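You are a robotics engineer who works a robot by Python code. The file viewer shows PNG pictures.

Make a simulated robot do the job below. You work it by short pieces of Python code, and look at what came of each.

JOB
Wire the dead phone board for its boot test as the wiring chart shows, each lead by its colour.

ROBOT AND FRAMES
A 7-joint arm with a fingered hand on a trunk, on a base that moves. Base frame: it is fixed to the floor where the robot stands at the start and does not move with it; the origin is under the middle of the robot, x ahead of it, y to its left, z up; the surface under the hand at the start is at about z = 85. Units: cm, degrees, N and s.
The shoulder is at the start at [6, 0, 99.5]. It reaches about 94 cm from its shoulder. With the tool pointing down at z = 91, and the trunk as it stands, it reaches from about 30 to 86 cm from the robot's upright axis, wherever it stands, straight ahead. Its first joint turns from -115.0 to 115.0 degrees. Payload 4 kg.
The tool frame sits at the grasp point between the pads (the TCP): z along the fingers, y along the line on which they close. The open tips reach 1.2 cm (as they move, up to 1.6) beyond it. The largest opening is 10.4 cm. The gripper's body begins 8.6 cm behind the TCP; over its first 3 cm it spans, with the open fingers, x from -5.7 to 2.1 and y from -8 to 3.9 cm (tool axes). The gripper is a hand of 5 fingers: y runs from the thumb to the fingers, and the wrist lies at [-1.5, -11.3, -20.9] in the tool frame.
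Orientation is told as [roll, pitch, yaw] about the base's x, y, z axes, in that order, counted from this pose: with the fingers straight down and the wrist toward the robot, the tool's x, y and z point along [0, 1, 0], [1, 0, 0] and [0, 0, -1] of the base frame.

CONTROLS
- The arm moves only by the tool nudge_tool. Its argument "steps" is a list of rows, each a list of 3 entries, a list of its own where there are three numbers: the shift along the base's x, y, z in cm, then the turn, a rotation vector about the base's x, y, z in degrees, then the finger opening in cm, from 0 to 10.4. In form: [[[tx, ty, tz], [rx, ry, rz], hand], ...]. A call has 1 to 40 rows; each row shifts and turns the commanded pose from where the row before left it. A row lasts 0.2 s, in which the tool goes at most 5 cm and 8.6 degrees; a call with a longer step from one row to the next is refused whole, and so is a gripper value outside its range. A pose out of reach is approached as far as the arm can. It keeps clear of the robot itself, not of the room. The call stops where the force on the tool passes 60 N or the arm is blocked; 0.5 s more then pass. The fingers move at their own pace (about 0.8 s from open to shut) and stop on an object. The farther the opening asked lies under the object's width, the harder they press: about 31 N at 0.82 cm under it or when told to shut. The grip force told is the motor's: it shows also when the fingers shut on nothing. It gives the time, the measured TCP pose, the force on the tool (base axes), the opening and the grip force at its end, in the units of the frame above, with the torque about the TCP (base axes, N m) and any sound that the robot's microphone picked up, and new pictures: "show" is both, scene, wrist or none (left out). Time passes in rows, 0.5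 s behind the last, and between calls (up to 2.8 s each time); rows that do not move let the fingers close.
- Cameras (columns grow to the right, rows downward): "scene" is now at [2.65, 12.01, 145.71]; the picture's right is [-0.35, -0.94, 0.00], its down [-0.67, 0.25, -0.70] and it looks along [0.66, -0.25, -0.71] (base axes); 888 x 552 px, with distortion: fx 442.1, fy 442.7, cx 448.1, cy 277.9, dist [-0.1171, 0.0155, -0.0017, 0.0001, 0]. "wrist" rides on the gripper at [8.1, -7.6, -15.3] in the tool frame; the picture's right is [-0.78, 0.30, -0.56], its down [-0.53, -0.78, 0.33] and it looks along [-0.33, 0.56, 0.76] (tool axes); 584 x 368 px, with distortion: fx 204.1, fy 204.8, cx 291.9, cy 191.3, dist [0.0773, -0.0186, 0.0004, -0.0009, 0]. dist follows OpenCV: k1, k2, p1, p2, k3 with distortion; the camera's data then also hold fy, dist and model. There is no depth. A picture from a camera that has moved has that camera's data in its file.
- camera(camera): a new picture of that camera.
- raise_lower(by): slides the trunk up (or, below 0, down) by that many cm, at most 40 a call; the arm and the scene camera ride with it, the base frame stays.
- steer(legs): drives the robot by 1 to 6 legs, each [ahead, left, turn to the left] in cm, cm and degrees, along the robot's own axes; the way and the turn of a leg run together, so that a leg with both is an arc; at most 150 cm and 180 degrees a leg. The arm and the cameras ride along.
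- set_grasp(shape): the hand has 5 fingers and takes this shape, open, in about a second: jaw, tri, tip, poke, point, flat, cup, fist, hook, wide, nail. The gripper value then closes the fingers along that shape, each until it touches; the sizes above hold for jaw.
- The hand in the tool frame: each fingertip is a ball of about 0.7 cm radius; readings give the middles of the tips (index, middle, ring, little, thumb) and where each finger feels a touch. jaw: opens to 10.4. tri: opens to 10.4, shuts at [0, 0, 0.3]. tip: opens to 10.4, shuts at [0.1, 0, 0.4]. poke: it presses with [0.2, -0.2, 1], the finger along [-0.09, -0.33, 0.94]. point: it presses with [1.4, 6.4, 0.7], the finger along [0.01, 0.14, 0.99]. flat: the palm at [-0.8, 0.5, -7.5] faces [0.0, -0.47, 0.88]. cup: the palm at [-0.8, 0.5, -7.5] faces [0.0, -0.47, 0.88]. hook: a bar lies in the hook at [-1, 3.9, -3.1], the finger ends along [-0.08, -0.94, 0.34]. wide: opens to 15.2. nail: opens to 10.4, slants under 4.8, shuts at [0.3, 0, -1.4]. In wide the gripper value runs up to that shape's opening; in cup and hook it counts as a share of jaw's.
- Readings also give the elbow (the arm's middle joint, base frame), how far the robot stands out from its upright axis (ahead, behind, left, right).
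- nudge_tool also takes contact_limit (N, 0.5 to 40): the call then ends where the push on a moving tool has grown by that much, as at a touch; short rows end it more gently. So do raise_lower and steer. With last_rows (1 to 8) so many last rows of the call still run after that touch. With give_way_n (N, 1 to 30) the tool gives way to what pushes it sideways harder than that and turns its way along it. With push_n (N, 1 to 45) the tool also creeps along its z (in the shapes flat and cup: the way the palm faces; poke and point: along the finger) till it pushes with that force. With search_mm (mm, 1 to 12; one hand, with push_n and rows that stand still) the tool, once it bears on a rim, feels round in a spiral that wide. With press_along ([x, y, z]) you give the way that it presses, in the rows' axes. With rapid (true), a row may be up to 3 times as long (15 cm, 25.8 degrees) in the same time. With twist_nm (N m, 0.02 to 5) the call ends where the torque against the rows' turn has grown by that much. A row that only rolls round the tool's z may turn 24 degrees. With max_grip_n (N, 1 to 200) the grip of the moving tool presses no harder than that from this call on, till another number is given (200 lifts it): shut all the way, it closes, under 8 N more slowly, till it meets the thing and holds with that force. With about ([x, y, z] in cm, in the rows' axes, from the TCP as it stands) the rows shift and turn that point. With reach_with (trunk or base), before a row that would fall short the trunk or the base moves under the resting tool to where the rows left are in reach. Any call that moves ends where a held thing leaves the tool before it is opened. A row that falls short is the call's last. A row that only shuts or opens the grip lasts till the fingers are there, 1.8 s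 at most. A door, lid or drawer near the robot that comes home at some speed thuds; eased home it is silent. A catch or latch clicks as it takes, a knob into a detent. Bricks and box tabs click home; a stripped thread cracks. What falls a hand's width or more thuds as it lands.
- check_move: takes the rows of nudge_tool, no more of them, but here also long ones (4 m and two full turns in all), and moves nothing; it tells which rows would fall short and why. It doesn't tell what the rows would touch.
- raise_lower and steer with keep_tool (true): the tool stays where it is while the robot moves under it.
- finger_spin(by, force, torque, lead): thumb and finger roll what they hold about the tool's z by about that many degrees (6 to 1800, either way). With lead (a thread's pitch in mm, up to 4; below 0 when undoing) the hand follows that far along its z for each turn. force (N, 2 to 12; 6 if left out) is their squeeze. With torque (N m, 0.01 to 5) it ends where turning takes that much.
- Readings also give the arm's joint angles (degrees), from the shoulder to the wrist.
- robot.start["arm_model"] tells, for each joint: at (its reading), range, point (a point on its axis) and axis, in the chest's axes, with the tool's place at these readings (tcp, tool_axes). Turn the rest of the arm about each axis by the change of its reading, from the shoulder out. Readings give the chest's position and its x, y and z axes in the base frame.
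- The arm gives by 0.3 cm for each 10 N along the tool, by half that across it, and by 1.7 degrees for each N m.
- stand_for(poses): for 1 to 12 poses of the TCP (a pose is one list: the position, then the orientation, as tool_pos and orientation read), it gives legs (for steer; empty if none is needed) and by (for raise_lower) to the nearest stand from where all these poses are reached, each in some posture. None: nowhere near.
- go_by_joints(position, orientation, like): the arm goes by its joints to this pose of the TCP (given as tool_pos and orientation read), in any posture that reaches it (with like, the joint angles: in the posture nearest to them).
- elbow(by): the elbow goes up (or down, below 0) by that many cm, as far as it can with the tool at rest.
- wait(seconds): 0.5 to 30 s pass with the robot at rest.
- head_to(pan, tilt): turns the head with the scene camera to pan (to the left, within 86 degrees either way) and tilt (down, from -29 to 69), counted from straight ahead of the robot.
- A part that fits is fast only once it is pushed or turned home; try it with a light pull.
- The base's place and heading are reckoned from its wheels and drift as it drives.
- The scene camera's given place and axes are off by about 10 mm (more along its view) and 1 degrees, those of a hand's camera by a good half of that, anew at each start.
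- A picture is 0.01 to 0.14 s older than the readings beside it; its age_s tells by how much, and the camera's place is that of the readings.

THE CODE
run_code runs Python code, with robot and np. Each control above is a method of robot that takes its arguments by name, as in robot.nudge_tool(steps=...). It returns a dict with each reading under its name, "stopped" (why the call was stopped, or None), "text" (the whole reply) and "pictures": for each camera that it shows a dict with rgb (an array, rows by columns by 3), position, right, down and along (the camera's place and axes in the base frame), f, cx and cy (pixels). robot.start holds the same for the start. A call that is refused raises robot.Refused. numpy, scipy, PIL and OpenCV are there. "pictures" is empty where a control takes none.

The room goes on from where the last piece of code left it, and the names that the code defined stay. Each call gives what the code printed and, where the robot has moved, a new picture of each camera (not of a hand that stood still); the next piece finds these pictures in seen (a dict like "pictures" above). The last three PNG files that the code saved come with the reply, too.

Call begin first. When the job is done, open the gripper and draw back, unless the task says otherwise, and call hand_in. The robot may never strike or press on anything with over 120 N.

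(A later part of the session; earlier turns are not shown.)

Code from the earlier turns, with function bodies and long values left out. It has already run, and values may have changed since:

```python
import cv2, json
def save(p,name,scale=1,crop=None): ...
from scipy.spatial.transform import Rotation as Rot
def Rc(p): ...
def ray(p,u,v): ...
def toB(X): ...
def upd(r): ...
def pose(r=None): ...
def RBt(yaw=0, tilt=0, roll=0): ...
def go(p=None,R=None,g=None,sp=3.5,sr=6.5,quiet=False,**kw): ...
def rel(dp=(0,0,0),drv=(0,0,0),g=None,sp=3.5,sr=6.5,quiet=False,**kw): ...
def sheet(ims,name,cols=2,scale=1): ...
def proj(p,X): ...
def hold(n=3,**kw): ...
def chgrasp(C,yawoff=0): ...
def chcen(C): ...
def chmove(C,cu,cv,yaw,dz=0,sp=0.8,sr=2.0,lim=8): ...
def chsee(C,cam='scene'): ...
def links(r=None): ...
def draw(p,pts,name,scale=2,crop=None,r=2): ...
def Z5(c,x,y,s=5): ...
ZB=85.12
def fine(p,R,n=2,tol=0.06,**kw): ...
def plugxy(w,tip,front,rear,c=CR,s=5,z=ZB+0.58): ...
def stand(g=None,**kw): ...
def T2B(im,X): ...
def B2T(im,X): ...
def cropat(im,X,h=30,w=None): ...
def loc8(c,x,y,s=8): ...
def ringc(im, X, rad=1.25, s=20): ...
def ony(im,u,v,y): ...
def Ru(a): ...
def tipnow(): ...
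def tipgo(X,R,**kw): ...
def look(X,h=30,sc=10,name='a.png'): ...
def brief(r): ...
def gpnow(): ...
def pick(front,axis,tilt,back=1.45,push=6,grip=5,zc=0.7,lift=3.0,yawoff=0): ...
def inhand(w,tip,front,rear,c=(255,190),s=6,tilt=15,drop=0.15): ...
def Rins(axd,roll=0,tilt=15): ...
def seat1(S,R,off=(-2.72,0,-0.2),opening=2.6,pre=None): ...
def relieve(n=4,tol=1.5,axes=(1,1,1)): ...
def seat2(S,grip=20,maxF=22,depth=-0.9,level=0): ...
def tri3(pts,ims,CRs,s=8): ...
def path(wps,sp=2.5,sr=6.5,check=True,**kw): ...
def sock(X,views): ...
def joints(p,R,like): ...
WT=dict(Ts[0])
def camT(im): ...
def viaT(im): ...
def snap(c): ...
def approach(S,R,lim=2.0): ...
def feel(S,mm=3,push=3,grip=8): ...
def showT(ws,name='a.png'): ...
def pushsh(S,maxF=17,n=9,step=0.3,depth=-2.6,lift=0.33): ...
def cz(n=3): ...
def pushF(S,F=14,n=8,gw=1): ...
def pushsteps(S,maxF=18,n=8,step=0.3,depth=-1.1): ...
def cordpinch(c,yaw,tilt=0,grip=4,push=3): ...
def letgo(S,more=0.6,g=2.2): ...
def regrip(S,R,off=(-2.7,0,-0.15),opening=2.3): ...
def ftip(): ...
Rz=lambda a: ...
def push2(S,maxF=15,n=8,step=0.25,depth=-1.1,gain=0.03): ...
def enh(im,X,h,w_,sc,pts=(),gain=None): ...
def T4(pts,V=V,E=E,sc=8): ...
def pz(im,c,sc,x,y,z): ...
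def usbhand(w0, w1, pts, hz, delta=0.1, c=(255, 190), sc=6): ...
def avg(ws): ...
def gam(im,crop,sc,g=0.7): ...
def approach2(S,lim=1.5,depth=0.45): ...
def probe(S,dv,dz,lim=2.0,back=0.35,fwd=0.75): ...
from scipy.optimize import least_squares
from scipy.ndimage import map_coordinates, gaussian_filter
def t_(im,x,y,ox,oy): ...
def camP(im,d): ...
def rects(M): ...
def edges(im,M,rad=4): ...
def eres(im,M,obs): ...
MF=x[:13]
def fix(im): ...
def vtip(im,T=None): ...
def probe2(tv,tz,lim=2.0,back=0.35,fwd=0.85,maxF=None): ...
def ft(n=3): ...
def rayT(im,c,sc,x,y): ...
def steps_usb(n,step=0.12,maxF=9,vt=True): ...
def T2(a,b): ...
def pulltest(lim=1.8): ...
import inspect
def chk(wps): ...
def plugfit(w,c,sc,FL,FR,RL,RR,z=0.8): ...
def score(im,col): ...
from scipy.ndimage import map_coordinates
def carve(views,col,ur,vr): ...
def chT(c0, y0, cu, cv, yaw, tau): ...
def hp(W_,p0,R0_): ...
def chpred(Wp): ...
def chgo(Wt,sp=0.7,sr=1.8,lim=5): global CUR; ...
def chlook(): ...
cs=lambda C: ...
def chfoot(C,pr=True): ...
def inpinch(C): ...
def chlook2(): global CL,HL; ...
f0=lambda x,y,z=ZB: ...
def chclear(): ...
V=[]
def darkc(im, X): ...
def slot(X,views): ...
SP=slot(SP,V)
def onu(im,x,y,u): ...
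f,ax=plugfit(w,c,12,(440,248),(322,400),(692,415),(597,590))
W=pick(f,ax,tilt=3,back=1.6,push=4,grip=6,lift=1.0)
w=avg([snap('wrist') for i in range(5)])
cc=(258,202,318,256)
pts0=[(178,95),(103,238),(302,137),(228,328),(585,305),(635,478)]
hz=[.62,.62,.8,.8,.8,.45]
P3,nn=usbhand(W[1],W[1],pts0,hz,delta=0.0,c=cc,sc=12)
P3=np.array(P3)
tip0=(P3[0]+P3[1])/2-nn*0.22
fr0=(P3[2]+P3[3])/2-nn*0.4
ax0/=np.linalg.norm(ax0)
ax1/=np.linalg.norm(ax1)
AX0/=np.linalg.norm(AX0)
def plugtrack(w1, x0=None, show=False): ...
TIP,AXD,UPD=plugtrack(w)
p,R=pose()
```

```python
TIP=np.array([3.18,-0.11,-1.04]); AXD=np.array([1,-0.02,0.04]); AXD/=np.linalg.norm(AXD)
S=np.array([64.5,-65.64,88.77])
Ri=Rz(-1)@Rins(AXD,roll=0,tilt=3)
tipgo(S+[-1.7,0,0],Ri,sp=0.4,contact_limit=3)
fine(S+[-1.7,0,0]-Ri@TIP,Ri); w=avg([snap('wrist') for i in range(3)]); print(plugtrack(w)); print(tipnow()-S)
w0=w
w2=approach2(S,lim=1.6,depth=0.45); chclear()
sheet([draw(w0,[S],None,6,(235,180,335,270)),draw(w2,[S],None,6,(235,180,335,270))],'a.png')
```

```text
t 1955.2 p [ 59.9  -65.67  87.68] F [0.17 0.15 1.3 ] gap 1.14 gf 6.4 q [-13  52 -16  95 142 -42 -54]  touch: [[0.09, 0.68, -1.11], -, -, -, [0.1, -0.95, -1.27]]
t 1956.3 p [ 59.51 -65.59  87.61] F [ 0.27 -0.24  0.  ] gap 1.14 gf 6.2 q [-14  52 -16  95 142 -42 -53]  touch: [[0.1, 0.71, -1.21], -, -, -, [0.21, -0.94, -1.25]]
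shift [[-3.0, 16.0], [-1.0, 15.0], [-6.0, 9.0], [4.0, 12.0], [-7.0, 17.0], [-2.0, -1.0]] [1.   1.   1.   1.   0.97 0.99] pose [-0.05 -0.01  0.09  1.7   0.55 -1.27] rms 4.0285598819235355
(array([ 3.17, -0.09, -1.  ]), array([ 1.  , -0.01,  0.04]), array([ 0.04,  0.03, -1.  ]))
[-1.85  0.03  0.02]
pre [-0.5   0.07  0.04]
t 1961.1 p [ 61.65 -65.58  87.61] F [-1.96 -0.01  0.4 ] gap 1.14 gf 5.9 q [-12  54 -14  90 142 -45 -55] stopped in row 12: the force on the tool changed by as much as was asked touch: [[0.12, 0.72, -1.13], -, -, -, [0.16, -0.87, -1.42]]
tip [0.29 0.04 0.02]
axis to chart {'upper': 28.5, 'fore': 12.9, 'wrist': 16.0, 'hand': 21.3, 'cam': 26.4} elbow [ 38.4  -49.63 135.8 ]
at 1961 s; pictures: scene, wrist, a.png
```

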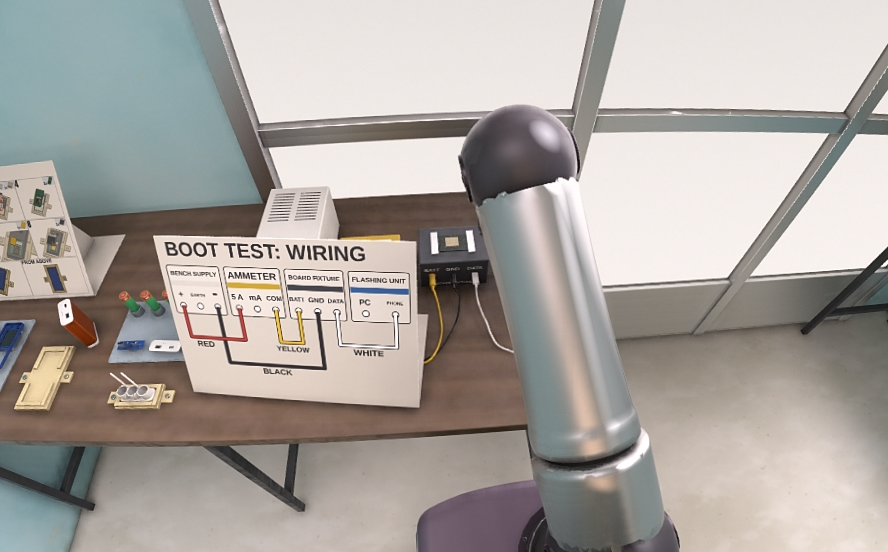

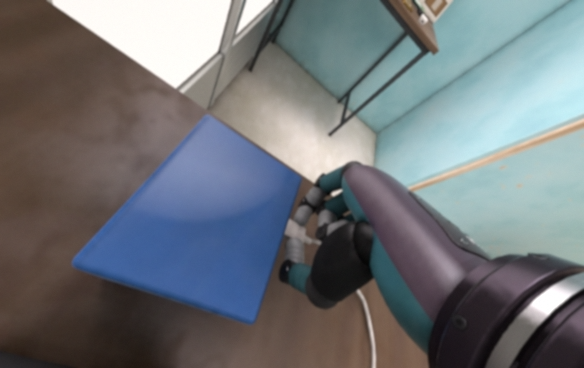

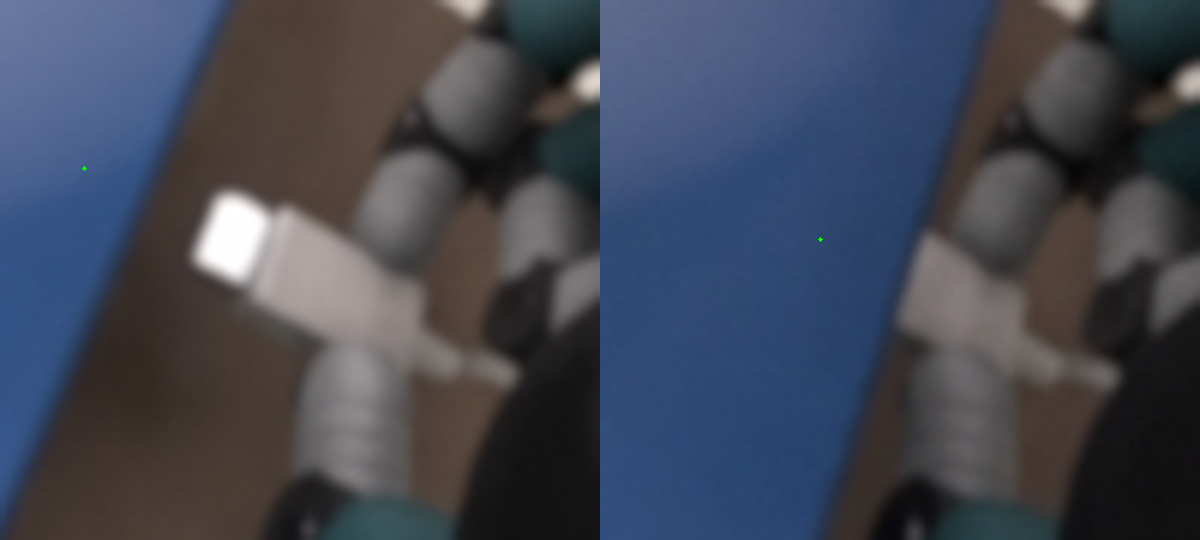

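```python
hold(3); print(tipnow()-S)
w3=probe(S,0,0.6,lim=1.6,back=0.6,fwd=0.8); hold(3); print(tipnow()-S)
w4=probe(S,0,-0.6,lim=1.6,back=0.4,fwd=0.9); hold(3); print(tipnow()-S)
sheet([draw(i,[S],None,6,(265,195,335,270)) for i in (w2,w3,w4)],'a.png',3)
```

```text
t 1961.7 p [ 61.66 -65.57  87.61] F [-2.38 -0.15 -0.02] gap 1.14 gf 6.2 q [-12  54 -14  90 142 -45 -55]  touch: [[0.04, 0.81, -1.05], -, -, -, [0.19, -0.92, -1.42]]
[0.3  0.04 0.02]
pre [-0.46  0.16  0.52] end [0.2  0.07 0.63] F [-1.42  1.07  0.7 ] gap 1.09 5.9 stopped in row 13: t []
t 1967.5 p [ 61.55 -65.55  88.22] F [-0.79 -0.03  0.17] gap 1.09 gf 5.6 q [-12  53 -14  91 142 -45 -55]  touch: [[0.17, 0.64, -1.1], -, -, -, [0.25, -0.91, -1.5]]
[0.19 0.07 0.63]
pre [-0.27  0.12 -0.01] end [ 0.29  0.08 -0.06] F [ 0.32 -0.43  0.7 ] gap 1.1 5.9 stopped in row 13: t []
t 1973.0 p [ 61.64 -65.55  87.53] F [0.37 0.02 0.09] gap 1.06 gf 5.6 q [-12  53 -14  91 142 -45 -54]  touch: [[0.24, 0.67, -1.31], -, -, -, [0.24, -0.9, -1.34]]
[ 0.27  0.07 -0.06]
at 1973 s; pictures: scene, wrist, a.png
```

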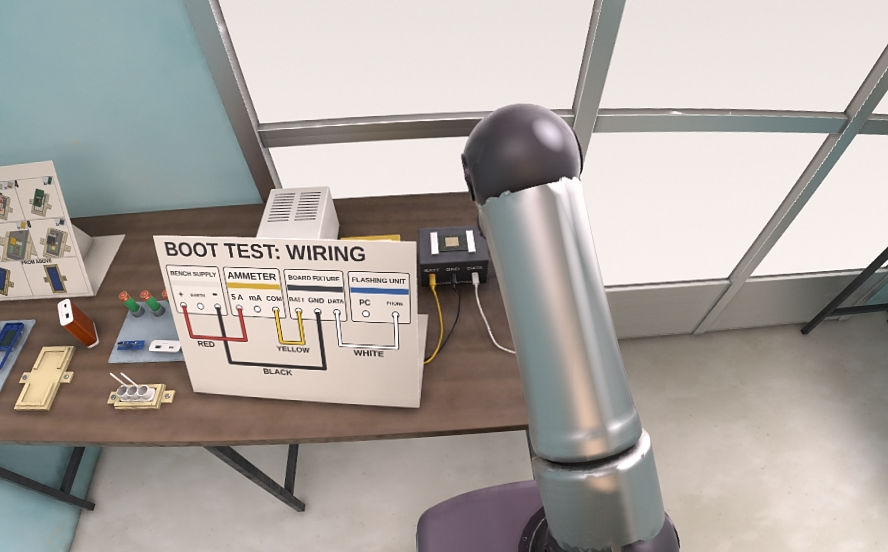

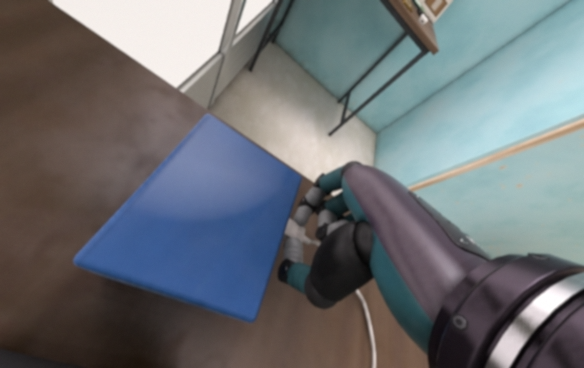

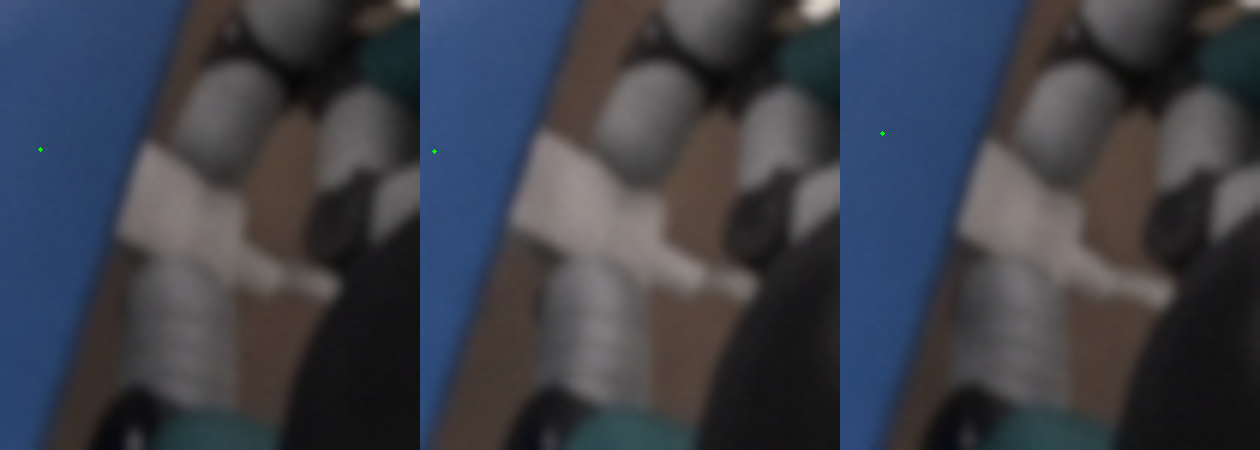

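```python
rel([-2.0,0,0],sp=0.3); hold(2)
w=avg([snap('wrist') for i in range(5)]); print(plugtrack(w))
sheet([gam(W[1],cc,12,1.0),gam(w,cc,12,1.0)],'a.png'); cz()
```

```text
t 1974.8 p [ 59.7  -65.57  87.58] F [0.1  0.03 0.3 ] gap 1.06 gf 6.1 q [-12  52 -14  95 140 -43 -52]  touch: [[0.27, 0.66, -1.29], -, -, -, [0.29, -0.93, -1.3]]
t 1975.3 p [ 59.7  -65.57  87.58] F [0.21 0.12 0.04] gap 1.06 gf 5.7 q [-12  52 -14  95 140 -43 -52]  touch: [[0.28, 0.69, -1.3], -, -, -, [0.34, -0.9, -1.28]]
shift [[3.0, 10.0], [7.0, 10.0], [-3.0, 8.0], [10.0, 5.0], [-8.0, 22.0], [-12.0, 6.0]] [1.   1.   0.99 0.98 0.97 0.98] pose [-0.04 -0.03  0.12  2.8   2.64 -0.51] rms 4.09559743371877
(array([ 3.17, -0.07, -1.08]), array([1.  , 0.  , 0.01]), array([ 0.01,  0.05, -1.  ]))
touch [[0.3, 0.6833333333333335, -1.3], [0.27666666666666667, -0.89, -1.3]] tips [[0.37, 1.22, -1.38], [0.32, -1.51, -1.41]] gap 1.06 gf 6.5
at 1976 s; pictures: scene, wrist, a.png
```

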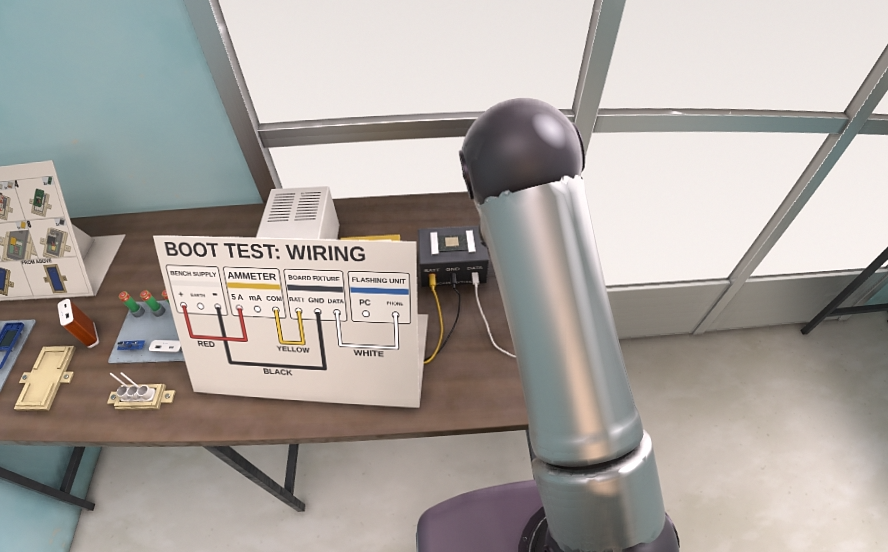

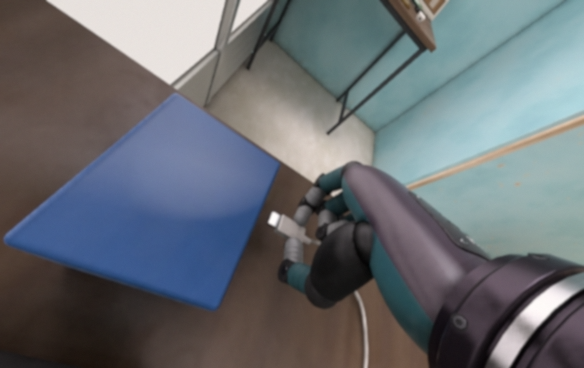

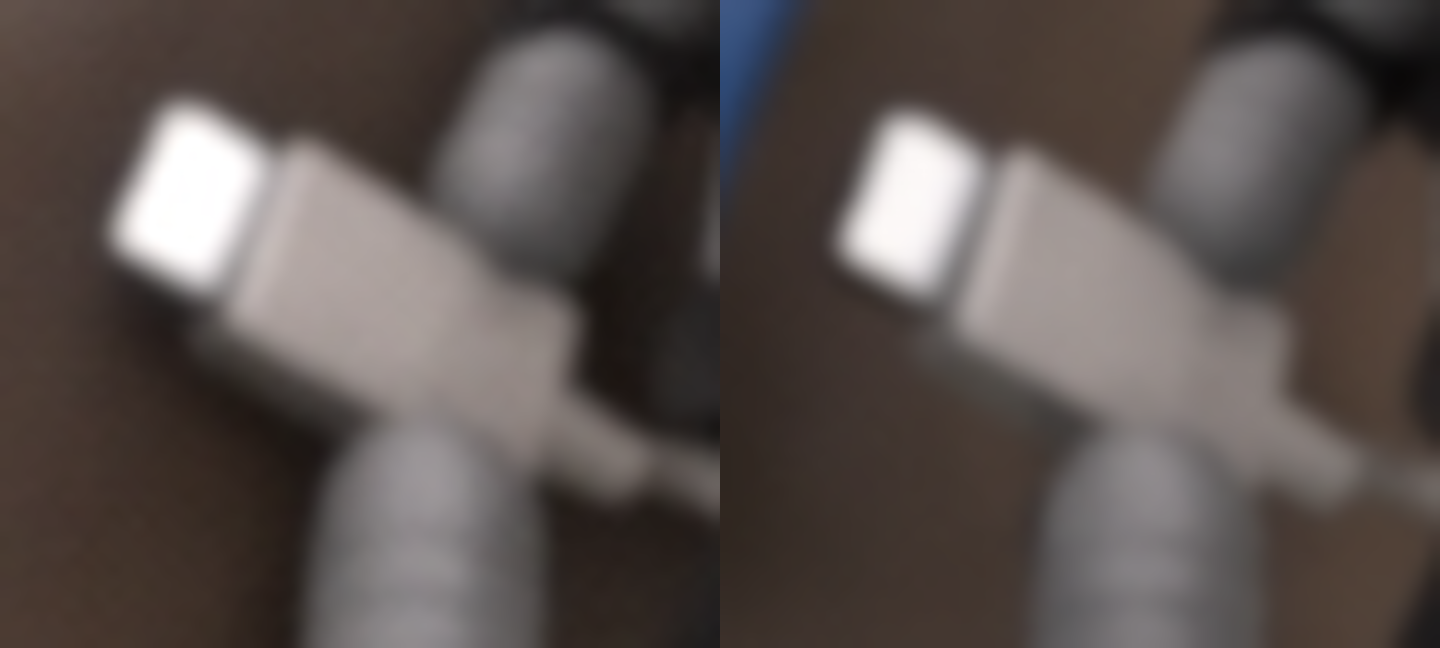

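```python
TIP=np.array([3.17,-0.08,-1.08]); AXD=np.array([1,0,0.02]); AXD/=np.linalg.norm(AXD)
Ri=Rz(-1)@Rins(AXD,roll=-0.5,tilt=3)
fine(S+[-1.0,0,0]-Ri@TIP,Ri,sp=0.3)
d=S+[-0.25,0,0]-tipnow(); rel(d,sp=0.12,quiet=True); hold(2); print(tipnow()-S)
d=S+[-0.02,0,0]-tipnow(); rel(d*[1,.6,.6],sp=0.08,quiet=True); hold(2); print(tipnow()-S)
A=[]
for i in range(7):
    rel([0.09,0,0],sp=0.05,quiet=True); r=upd(robot.nudge_tool(steps=stand()*3)); F=toB(r['mean force']); t=r.get('touch')
    print(tipnow()-S,F,r['finger_gap'],t and (t[0],t[4]),[l for l in r['text'].split('\n') if 'heard' in l]); A.append(snap('wrist'))
    if F[0]<-3.2: break
sheet([draw(i,[S],None,6,(265,195,335,270)) for i in (A[0],A[-1])],'a.png',2)
```

```text
t 1978.0 p [ 60.51 -65.57  87.61] F [ 0.49 -0.28  0.2 ] gap 1.06 gf 5.8 q [-12  52 -13  92 140 -45 -54]  touch: [[0.26, 0.64, -1.33], -, -, -, [0.3, -0.92, -1.32]]
t 1979.7 p [ 61.01 -65.74  87.68] F [-0.45 -0.15 -0.28] gap 1.06 gf 5.9 q [-11  53 -13  91 140 -46 -55]  touch: [[0.31, 0.69, -1.25], -, -, -, [0.27, -0.91, -1.27]]
[-0.34 -0.08  0.06]
t 1981.3 p [ 61.35 -65.79  87.59] F [ 0.05  0.04 -0.17] gap 1.06 gf 6.4 q [-11  53 -13  91 140 -46 -55]  touch: [[0.29, 0.72, -1.28], -, -, -, [0.34, -0.92, -1.33]]
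[-0.   -0.13 -0.03]
[0.12 0.01 0.13] [ 0.13  0.19 -0.16] 1.05 ([0.3, 0.71, -1.37], [0.28, -0.77, -1.36]) []
[ 0.16 -0.04  0.09] [-0.59  0.04 -0.53] 1.03 ([0.29, 0.69, -1.46], [0.19, -0.93, -1.35]) []
[0.25 0.13 0.09] [-1.22 -0.35 -0.25] 1.03 ([0.29, 0.72, -1.42], [0.24, -1.0, -1.48]) []
[0.22 0.02 0.09] [-2.18 -0.07 -0.23] 1.04 ([0.32, 0.69, -1.35], [0.31, -0.87, -1.37]) []
[0.22 0.02 0.09] [-2.11 -0.16 -0.15] 1.04 ([0.35, 0.66, -1.31], [0.35, -0.94, -1.38]) []
[ 0.31 -0.04  0.12] [-3.17 -0.16 -0.22] 1.04 ([0.21, 0.69, -1.31], [0.26, -0.84, -1.42]) []
[ 0.4  -0.05  0.05] [-4.18  0.08  0.1 ] 1.16 ([0.17, 0.73, -1.18], [0.2, -0.96, -1.37]) []
at 1992 s; pictures: scene, wrist, a.png
```

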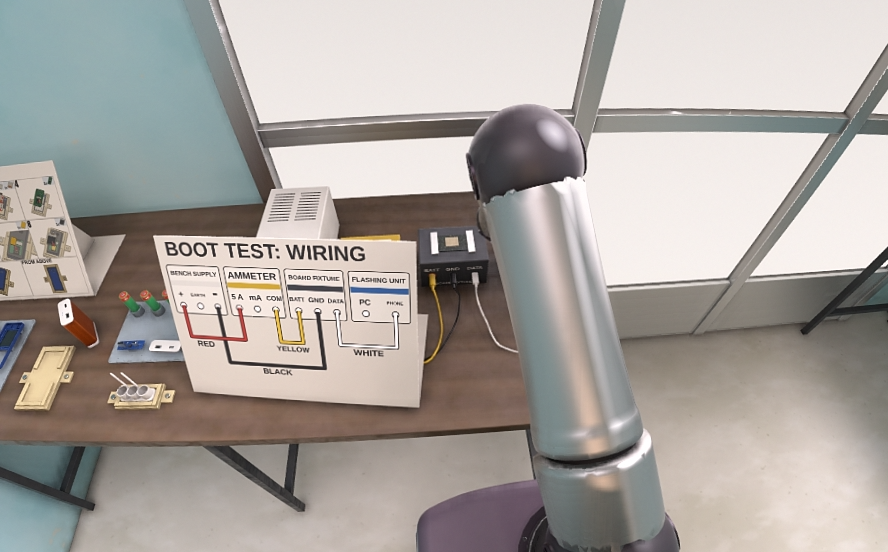

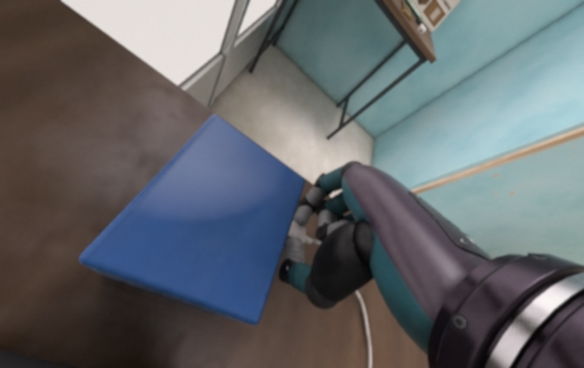

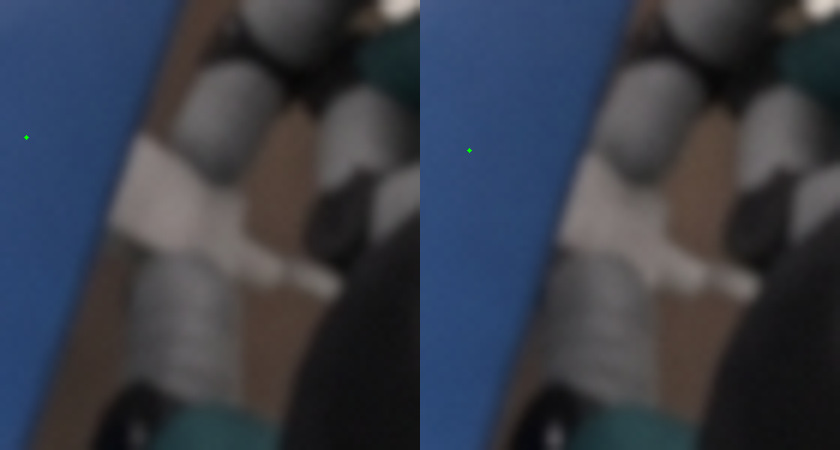

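```python
rel([-0.3,0,0],sp=0.08,quiet=True); hold(3); print(tipnow()-S); A.append(snap('wrist'))
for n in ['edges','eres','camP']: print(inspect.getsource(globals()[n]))
print(MF)
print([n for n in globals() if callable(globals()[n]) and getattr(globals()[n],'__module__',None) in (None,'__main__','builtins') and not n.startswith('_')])
save(A[0],'a.png',2.5)
```

```text
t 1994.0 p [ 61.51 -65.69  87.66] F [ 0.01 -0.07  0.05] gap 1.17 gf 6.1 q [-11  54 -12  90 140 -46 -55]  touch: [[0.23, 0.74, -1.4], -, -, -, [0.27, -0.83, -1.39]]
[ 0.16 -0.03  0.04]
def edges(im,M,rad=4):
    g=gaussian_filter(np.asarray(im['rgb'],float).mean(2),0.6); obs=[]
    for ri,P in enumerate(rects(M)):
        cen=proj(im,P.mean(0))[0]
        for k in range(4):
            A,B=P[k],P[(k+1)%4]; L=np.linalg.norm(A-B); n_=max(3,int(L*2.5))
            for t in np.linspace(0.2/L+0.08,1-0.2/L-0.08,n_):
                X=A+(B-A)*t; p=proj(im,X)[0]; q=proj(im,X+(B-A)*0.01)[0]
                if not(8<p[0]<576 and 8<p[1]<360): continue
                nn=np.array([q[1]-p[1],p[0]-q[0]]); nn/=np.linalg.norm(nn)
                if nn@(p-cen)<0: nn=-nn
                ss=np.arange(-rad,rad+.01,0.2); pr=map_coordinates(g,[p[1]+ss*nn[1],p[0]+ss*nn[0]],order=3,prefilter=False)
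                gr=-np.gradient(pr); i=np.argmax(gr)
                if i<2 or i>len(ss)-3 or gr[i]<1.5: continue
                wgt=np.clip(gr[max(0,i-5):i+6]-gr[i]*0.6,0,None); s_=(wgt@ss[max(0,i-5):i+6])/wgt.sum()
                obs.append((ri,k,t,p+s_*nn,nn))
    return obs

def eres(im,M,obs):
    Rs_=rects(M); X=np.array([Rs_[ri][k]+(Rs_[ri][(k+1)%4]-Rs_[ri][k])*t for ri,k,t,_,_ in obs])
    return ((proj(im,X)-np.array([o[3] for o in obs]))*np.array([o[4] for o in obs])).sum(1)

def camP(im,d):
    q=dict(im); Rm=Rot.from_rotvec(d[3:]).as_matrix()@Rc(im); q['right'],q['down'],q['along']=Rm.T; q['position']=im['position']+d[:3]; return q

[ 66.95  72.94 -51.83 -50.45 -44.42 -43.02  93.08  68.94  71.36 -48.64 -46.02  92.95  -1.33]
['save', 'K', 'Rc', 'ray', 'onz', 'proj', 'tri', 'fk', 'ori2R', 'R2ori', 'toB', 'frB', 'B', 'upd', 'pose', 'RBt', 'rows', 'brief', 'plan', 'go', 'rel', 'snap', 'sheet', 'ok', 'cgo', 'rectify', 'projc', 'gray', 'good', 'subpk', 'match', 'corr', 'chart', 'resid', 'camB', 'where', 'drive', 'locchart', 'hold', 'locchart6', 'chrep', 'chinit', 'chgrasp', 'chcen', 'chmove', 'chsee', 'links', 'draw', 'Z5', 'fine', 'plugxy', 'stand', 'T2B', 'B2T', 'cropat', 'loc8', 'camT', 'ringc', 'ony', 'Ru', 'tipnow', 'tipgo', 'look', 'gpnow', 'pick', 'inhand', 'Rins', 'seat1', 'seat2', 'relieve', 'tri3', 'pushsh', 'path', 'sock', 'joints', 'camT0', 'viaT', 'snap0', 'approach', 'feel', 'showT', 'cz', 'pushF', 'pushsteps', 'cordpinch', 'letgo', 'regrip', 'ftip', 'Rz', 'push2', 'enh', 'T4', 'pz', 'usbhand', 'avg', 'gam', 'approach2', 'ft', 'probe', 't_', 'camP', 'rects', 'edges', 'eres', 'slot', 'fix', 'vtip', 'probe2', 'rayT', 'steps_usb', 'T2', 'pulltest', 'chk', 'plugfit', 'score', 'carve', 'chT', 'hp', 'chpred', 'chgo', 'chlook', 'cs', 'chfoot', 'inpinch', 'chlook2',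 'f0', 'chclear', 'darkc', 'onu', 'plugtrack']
at 1994 s; pictures: scene, wrist, a.png
```

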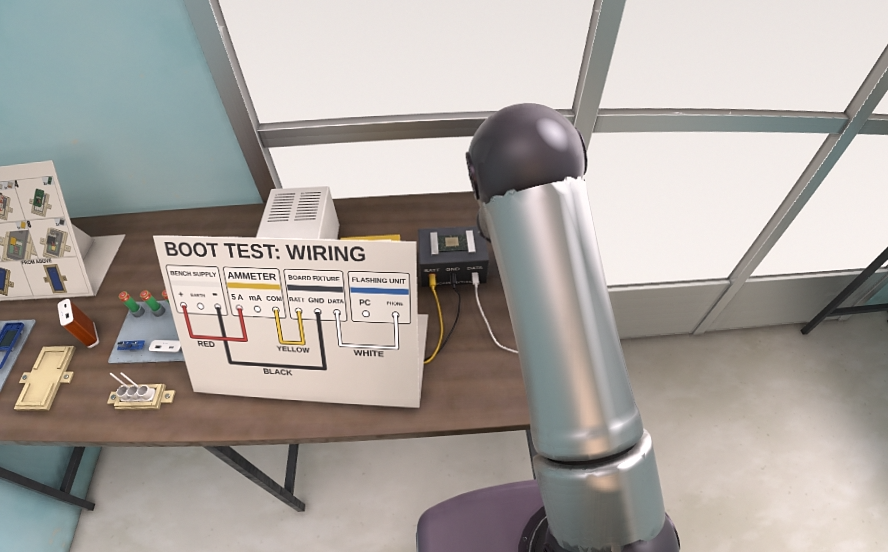

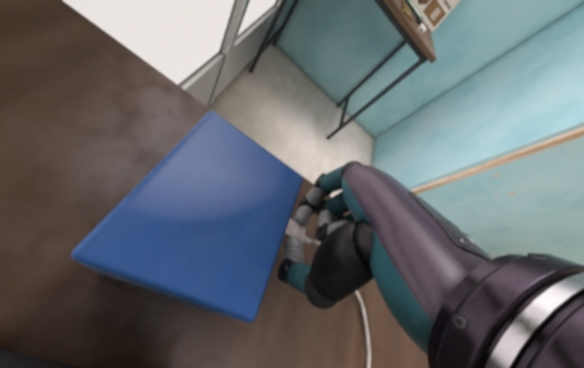

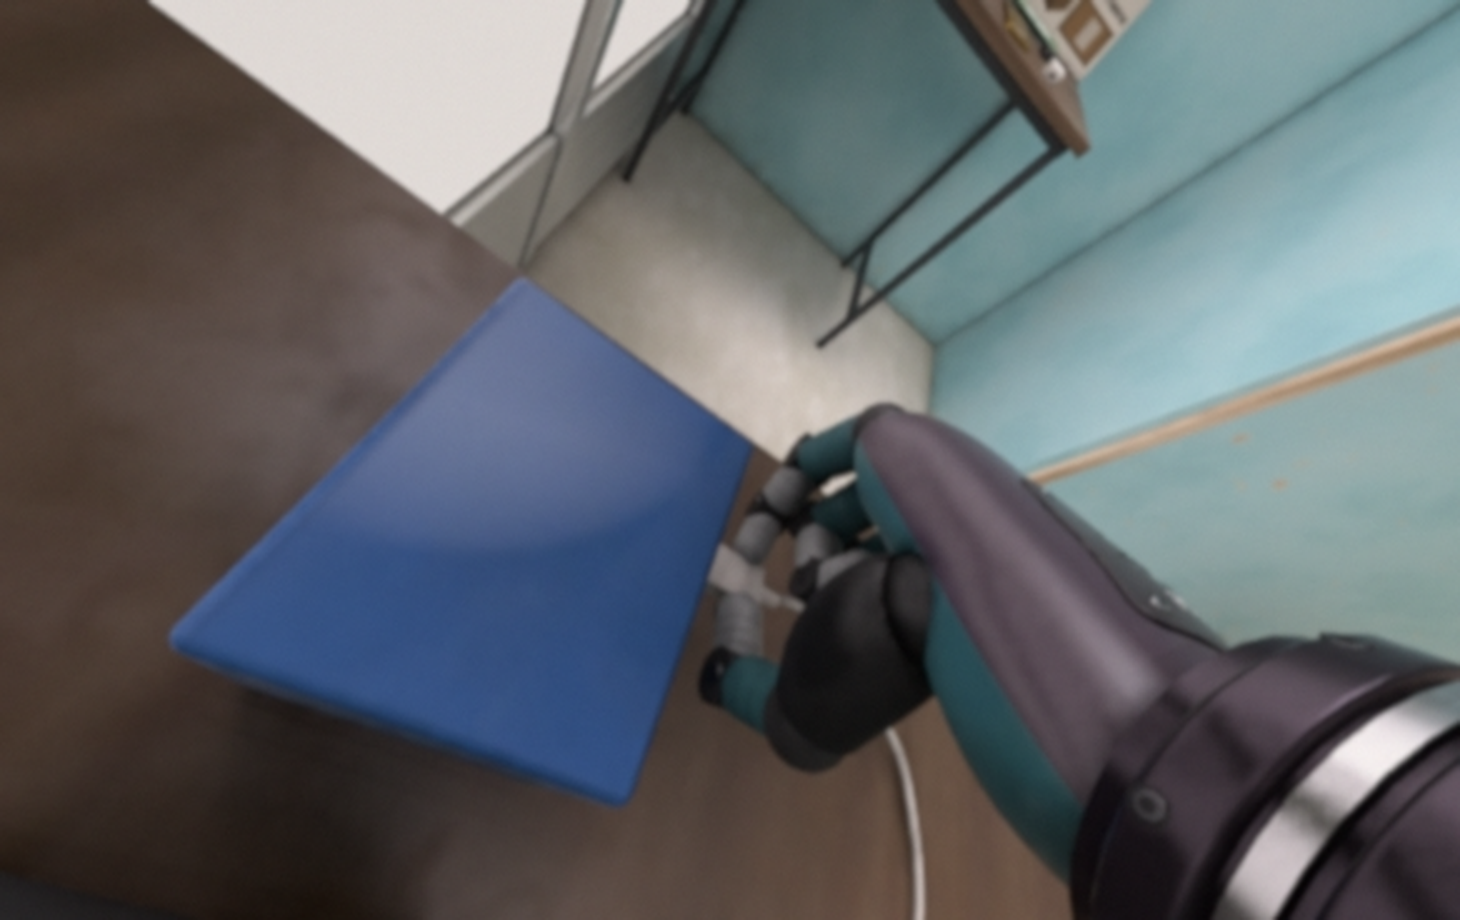

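```python
def bluepts(im,step=6):
    a=np.asarray(im['rgb'],float); g=gaussian_filter(a[...,2]-a[...,0],0.7); g2=a[...,2]-a[...,1]
    m=((g>22)&(gaussian_filter(g2,1)>12)).astype(np.uint8); m=cv2.morphologyEx(m,cv2.MORPH_CLOSE,np.ones((5,5),np.uint8))
    cn=max(cv2.findContours(m,cv2.RETR_EXTERNAL,cv2.CHAIN_APPROX_NONE)[0],key=cv2.contourArea)[:,0].astype(float); out=[]
    cen=cn.mean(0)
    for i in range(0,len(cn),step):
        p=cn[i]; t=cn[(i+5)%len(cn)]-cn[i-5]
        if not(6<p[0]<578 and 6<p[1]<362) or np.linalg.norm(t)<7: continue
        n_=np.array([t[1],-t[0]])/np.linalg.norm(t)
        if n_@(p-cen)<0:n_=-n_
        ss=np.arange(-4,4.01,.2); pr=map_coordinates(g,[p[1]+ss*n_[1],p[0]+ss*n_[0]],order=1); gr=-np.gradient(pr); k=gr.argmax()
        if k<4 or k>len(ss)-5: continue
        wg=np.clip(gr-gr[k]*.6,0,None); out.append(p+n_*(wg@ss)/wg.sum())
    return np.array(out)
def raysC(im,P): 
    Rc_=Rc(im); return np.array([Rc_.T@ray(im,*p)[1] for p in P])
def bdist(o,D,M):
    u0,u1,v0,v1,z1,yaw,r=M; Rm=Rz(-yaw); c_=np.array([64.5,-63.3,0]); o=Rm@(o-c_)+c_; D=D@Rm.T; D=D/np.linalg.norm(D,axis=1)[:,None]
    lo=np.array([u0+r,v0+r,ZB+r]); hi=np.array([u1-r,v1-r,z1-r]); cc_=(lo+hi)/2; h=(hi-lo)/2
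    def sd(t):
        q=np.abs(o+D*t[:,None]-cc_)-h; return np.linalg.norm(np.maximum(q,0),axis=1)+np.minimum(q.max(1),0)
    a=np.full(len(D),3.); b=np.full(len(D),45.); gr=0.381966
    for i in range(34):
        m1=a+(b-a)*gr; m2=b-(b-a)*gr; l=sd(m1)<sd(m2); b=np.where(l,m2,b); a=np.where(l,a,m1)
    return (sd(a)-r)/a*204
VB=V+[W[2],w0,w,A[0]]
OB=[raysC(im,bluepts(im)) for im in VB]; print([len(o) for o in OB])
SO=[proj(im,darkc(im,SP)[0])[0] for im in V]
def rb(im,D,M,d):
    q=camP(im,d); return bdist(q['position'],D@Rc(q).T,M)
def fall(x):
    M=x[:7]; X=x[7:10]; out=[]
    for i,(im,D) in enumerate(zip(VB,OB)):
        d=x[10+6*i:16+6*i]; out+= [rb(im,D,M,d)/0.6,d[:3]/0.1,d[3:]/np.radians(0.25)]
        if i<5: out.append((proj(camP(im,d),X)[0]-SO[i])/0.12)
    out.append([(X[0]-(M[0]+(X[1]+63.3)*-np.radians(M[5])))/0.03,(M[6]-0.15)/0.1])
    return np.concatenate(out)
x0=np.r_[64.5,72.5,-68.3,-58.3,93.1,-1,0.15,SP,np.zeros(6*len(VB))]
sol=least_squares(fall,x0,loss='cauchy',diff_step=None,x_scale=np.r_[[.1]*10,[.1,.1,.1,.004,.004,.004]*len(VB)],max_nfev=25)
MB=sol.x[:7]; SPB=sol.x[7:10]; print(MB,SPB,np.median(np.abs(sol.fun)))
print(np.round(sol.x[10:].reshape(-1,6)*[1,1,1,57.3,57.3,57.3],2))
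```

```text
[56, 52, 58, 56, 55, 61, 104, 105, 95]
[ 64.72  72.6  -68.22 -58.36  92.51  -1.25   0.1 ] [ 64.45 -65.64  88.84] 0.26906895323747215
[[-0.04  0.    0.01  0.06  0.01 -0.  ]
 [-0.11 -0.    0.07  0.04 -0.03 -0.01]
 [-0.02  0.03  0.09 -0.04  0.16  0.16]
 [-0.14  0.01  0.17 -0.01  0.01  0.03]
 [-0.07 -0.03 -0.02 -0.05  0.31 -0.  ]
 [ 0.06 -0.    0.06  0.02 -0.04  0.06]
 [ 0.06  0.01 -0.13  0.12 -0.08  0.29]
 [-0.02 -0.02  0.02  0.13  0.02  0.27]
 [ 0.02 -0.04  0.03  0.27 -0.04  0.25]]
at 1994 s; pictures: none, as the robot has not moved
```

```python
def fixb(im):
    D=raysC(im,bluepts(im,4))
    s_=least_squares(lambda d: np.r_[rb(im,D,MB,d)/0.6,d[:3]/0.12,d[3:]/np.radians(0.35)],np.zeros(6),loss='cauchy',x_scale=[.1,.1,.1,.004,.004,.004])
    return camP(im,s_.x)
def vtipb(im,T=None):
    q=fixb(im); T=TIP if T is None else T
    return q['position']+Rc(q)@(Rc(WT).T@(T-WT['position']))-SPB
def rearshift(im,ref):
    a=cv2.cvtColor(gam(ref,cc,12,1.0),cv2.COLOR_RGB2GRAY).astype(np.float32); b=cv2.cvtColor(gam(im,cc,12,1.0),cv2.COLOR_RGB2GRAY).astype(np.float32); out=[]
    for (x0_,y0_,x1_,y1_) in [(520,330,650,520),(470,60,640,200),(330,470,540,590)]:
        T_=a[y0_:y1_,x0_:x1_]; sr=40; Sx=b[y0_-sr:y1_+sr,x0_-sr:x1_+sr]; m=cv2.matchTemplate(Sx,T_,cv2.TM_CCOEFF_NORMED); j,i=np.unravel_index(m.argmax(),m.shape); out.append((int(i-sr),int(j-sr)))
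    return out
for nm,im in [('w2',w2),('above',w3),('w4',w4),('ref',w)]+[(i,a) for i,a in enumerate(A)]:
    p,R=im['tool']; print(nm,vtipb(im),'kin',p+R@TIP-SPB,rearshift(im,w))
```

```text
w2 [ 0.35 -0.04 -0.08] kin [ 0.32  0.01 -0.01] [(9, 0), (1, 0), (39, 13)]
above [0.28 0.02 0.55] kin [0.23 0.03 0.6 ] [(9, -1), (2, 0), (26, 12)]
w4 [ 0.36  0.08 -0.08] kin [ 0.32  0.05 -0.09] [(0, 6), (1, -2), (35, 19)]
ref [-1.64  0.03 -0.03] kin [-1.64  0.01 -0.04] [(0, 0), (0, 0), (0, 0)]
0 [ 0.2   0.   -0.06] kin [0.17 0.01 0.06] [(7, -12), (-5, 0), (40, -3)]
1 [ 0.28  0.06 -0.02] kin [ 0.2  -0.04  0.02] [(6, -7), (-4, 0), (39, 8)]
2 [ 0.36  0.13 -0.11] kin [0.3  0.13 0.02] [(6, -2), (-4, -1), (40, 11)]
3 [ 0.41  0.09 -0.08] kin [0.27 0.02 0.02] [(8, -5), (-2, -1), (36, 9)]
4 [ 0.4   0.08 -0.05] kin [0.27 0.02 0.02] [(7, -5), (-4, 0), (40, 11)]
5 [ 0.5  -0.   -0.06] kin [ 0.36 -0.04  0.05] [(12, -4), (-2, -2), (40, 12)]
6 [ 0.55  0.02 -0.12] kin [ 0.44 -0.06 -0.02] [(13, -2), (3, -4), (40, 19)]
7 [ 0.3   0.06 -0.18] kin [ 0.2  -0.04 -0.03] [(5, -2), (4, -3), (38, 13)]
at 1994 s; pictures: none, as the robot has not moved
```

```python
WREF=w
def curve(dv,dz,maxF=2.8,n=8,step=0.09,start=0.0,back=True):
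    d=S+[-0.45,0,0]-tipnow()
    if d[0]<0: rel([d[0],0,0],sp=0.15,quiet=True)
    rel(S+[-0.35,dv,dz]-tipnow(),sp=0.2,quiet=True); upd(robot.nudge_tool(steps=stand()*1))
    rel((S+[start,dv,dz]-tipnow())*[1,.6,.6],sp=0.1,quiet=True); out=[]
    for i in range(n):
        rel([step,0,0],sp=0.05,quiet=True); r=upd(robot.nudge_tool(steps=stand()*3)); F=toB(r['mean force']); im=snap('wrist'); out.append(im)
        vt=vtipb(im); rs=rearshift(im,WREF)[0]
        print('vis',vt,'rear',rs,'depth',round(vt[0]-rs[0]/125,2),'F',F,r['finger_gap'],[l for l in r['text'].split('\n') if 'heard' in l])
        if F[0]<-maxF: break
    if back: rel([-0.5,0,0],sp=0.12,quiet=True)
    return out
B1=curve(0,1.0)
sheet([draw(i,[],None,6,(265,195,335,270)) for i in (B1[0],B1[-1])],'a.png',2)
```

```text
vis [0.27 0.04 0.91] rear (10, -2) depth 0.19 F [-0.85  0.19 -0.19] 1.17 []
vis [0.31 0.01 0.85] rear (16, -3) depth 0.19 F [-2.03  0.14  0.15] 1.18 []
vis [0.34 0.09 0.89] rear (16, -2) depth 0.21 F [-3.21 -0.05  0.32] 1.16 []
at 2004 s; pictures: scene, wrist, a.png
```

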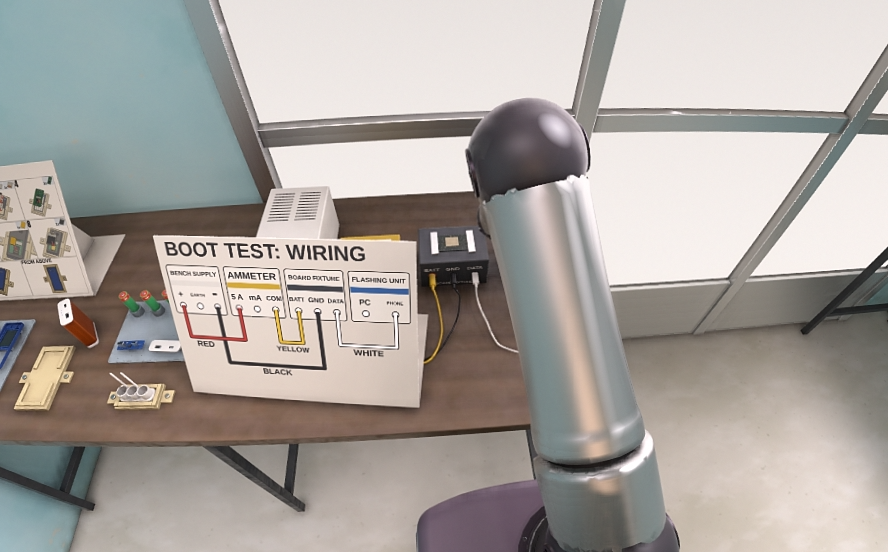

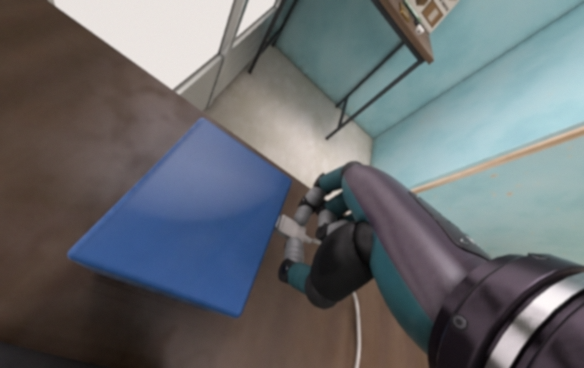

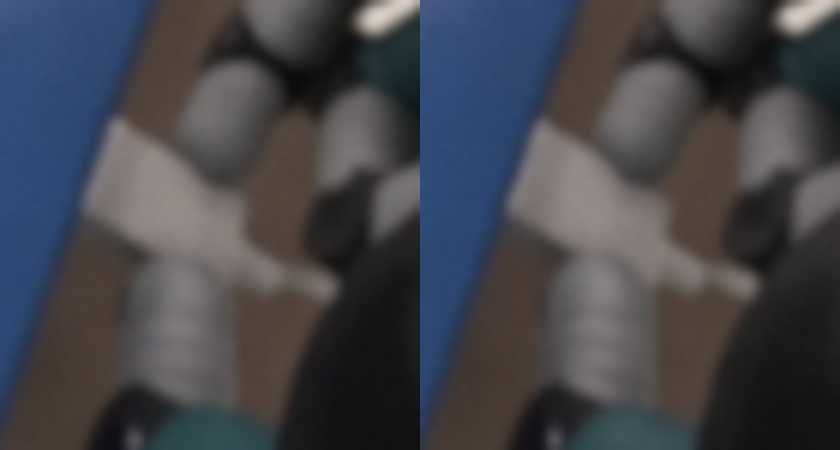

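```python
rel([-1.4,0,-0.5],sp=0.3,quiet=True); hold(2)
w=avg([snap('wrist') for i in range(4)]); T_,A_,U_=plugtrack(w); print(T_,A_,U_)
sheet([gam(WREF,cc,12,1.0),gam(w,cc,12,1.0)],'b.png')
if np.linalg.norm(T_-TIP)<0.2:
    TIP=T_; WREF=w
    B2=curve(0,0.06,maxF=3.0,back=False)
    sheet([draw(i,[],None,6,(265,195,335,270)) for i in (B2[0],B2[-1])],'a.png',2)
```

```text
t 2005.8 p [ 59.74 -65.61  88.15] F [ 0.08 -0.49 -0.09] gap 1.16 gf 5.3 q [-12  51 -14  94 140 -45 -54]  touch: [[0.26, 0.78, -1.42], -, -, -, [0.27, -0.95, -1.41]]
shift [[7.0, 15.0], [13.0, 15.0], [2.0, 8.0], [20.0, 10.0], [-4.0, 24.0], [-1.0, -2.0]] [1.   1.   0.99 0.98 0.97 0.99] pose [-0.07 -0.    0.06  3.57  2.55 -1.85] rms 6.1828546973839345
[ 3.14 -0.11 -1.13] [ 1.   -0.02  0.01] [ 0.01  0.07 -1.  ]
vis [ 0.25 -0.06 -0.06] rear (-3, 6) depth 0.27 F [-0.69  0.11 -0.22] 1.02 []
vis [ 0.32  0.01 -0.11] rear (-1, 12) depth 0.33 F [-1.16 -0.41 -0.16] 1.03 []
vis [ 0.37 -0.03 -0.07] rear (-1, 8) depth 0.38 F [-1.61  0.06 -0.16] 1.03 []
vis [ 0.42  0.02 -0.04] rear (3, 12) depth 0.39 F [-2.01 -0.27 -0.04] 1.03 []
vis [ 0.47 -0.05 -0.06] rear (5, 10) depth 0.43 F [-2.54 -0.39 -0.07] 1.13 []
vis [ 0.47 -0.06 -0.06] rear (5, 10) depth 0.43 F [-2.46 -0.29  0.07] 1.13 []
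vis [ 0.57 -0.02 -0.03] rear (6, 11) depth 0.52 F [-3.51 -0.11  0.52] 1.14 []
at 2019 s; pictures: scene, wrist, b.png, a.png
```

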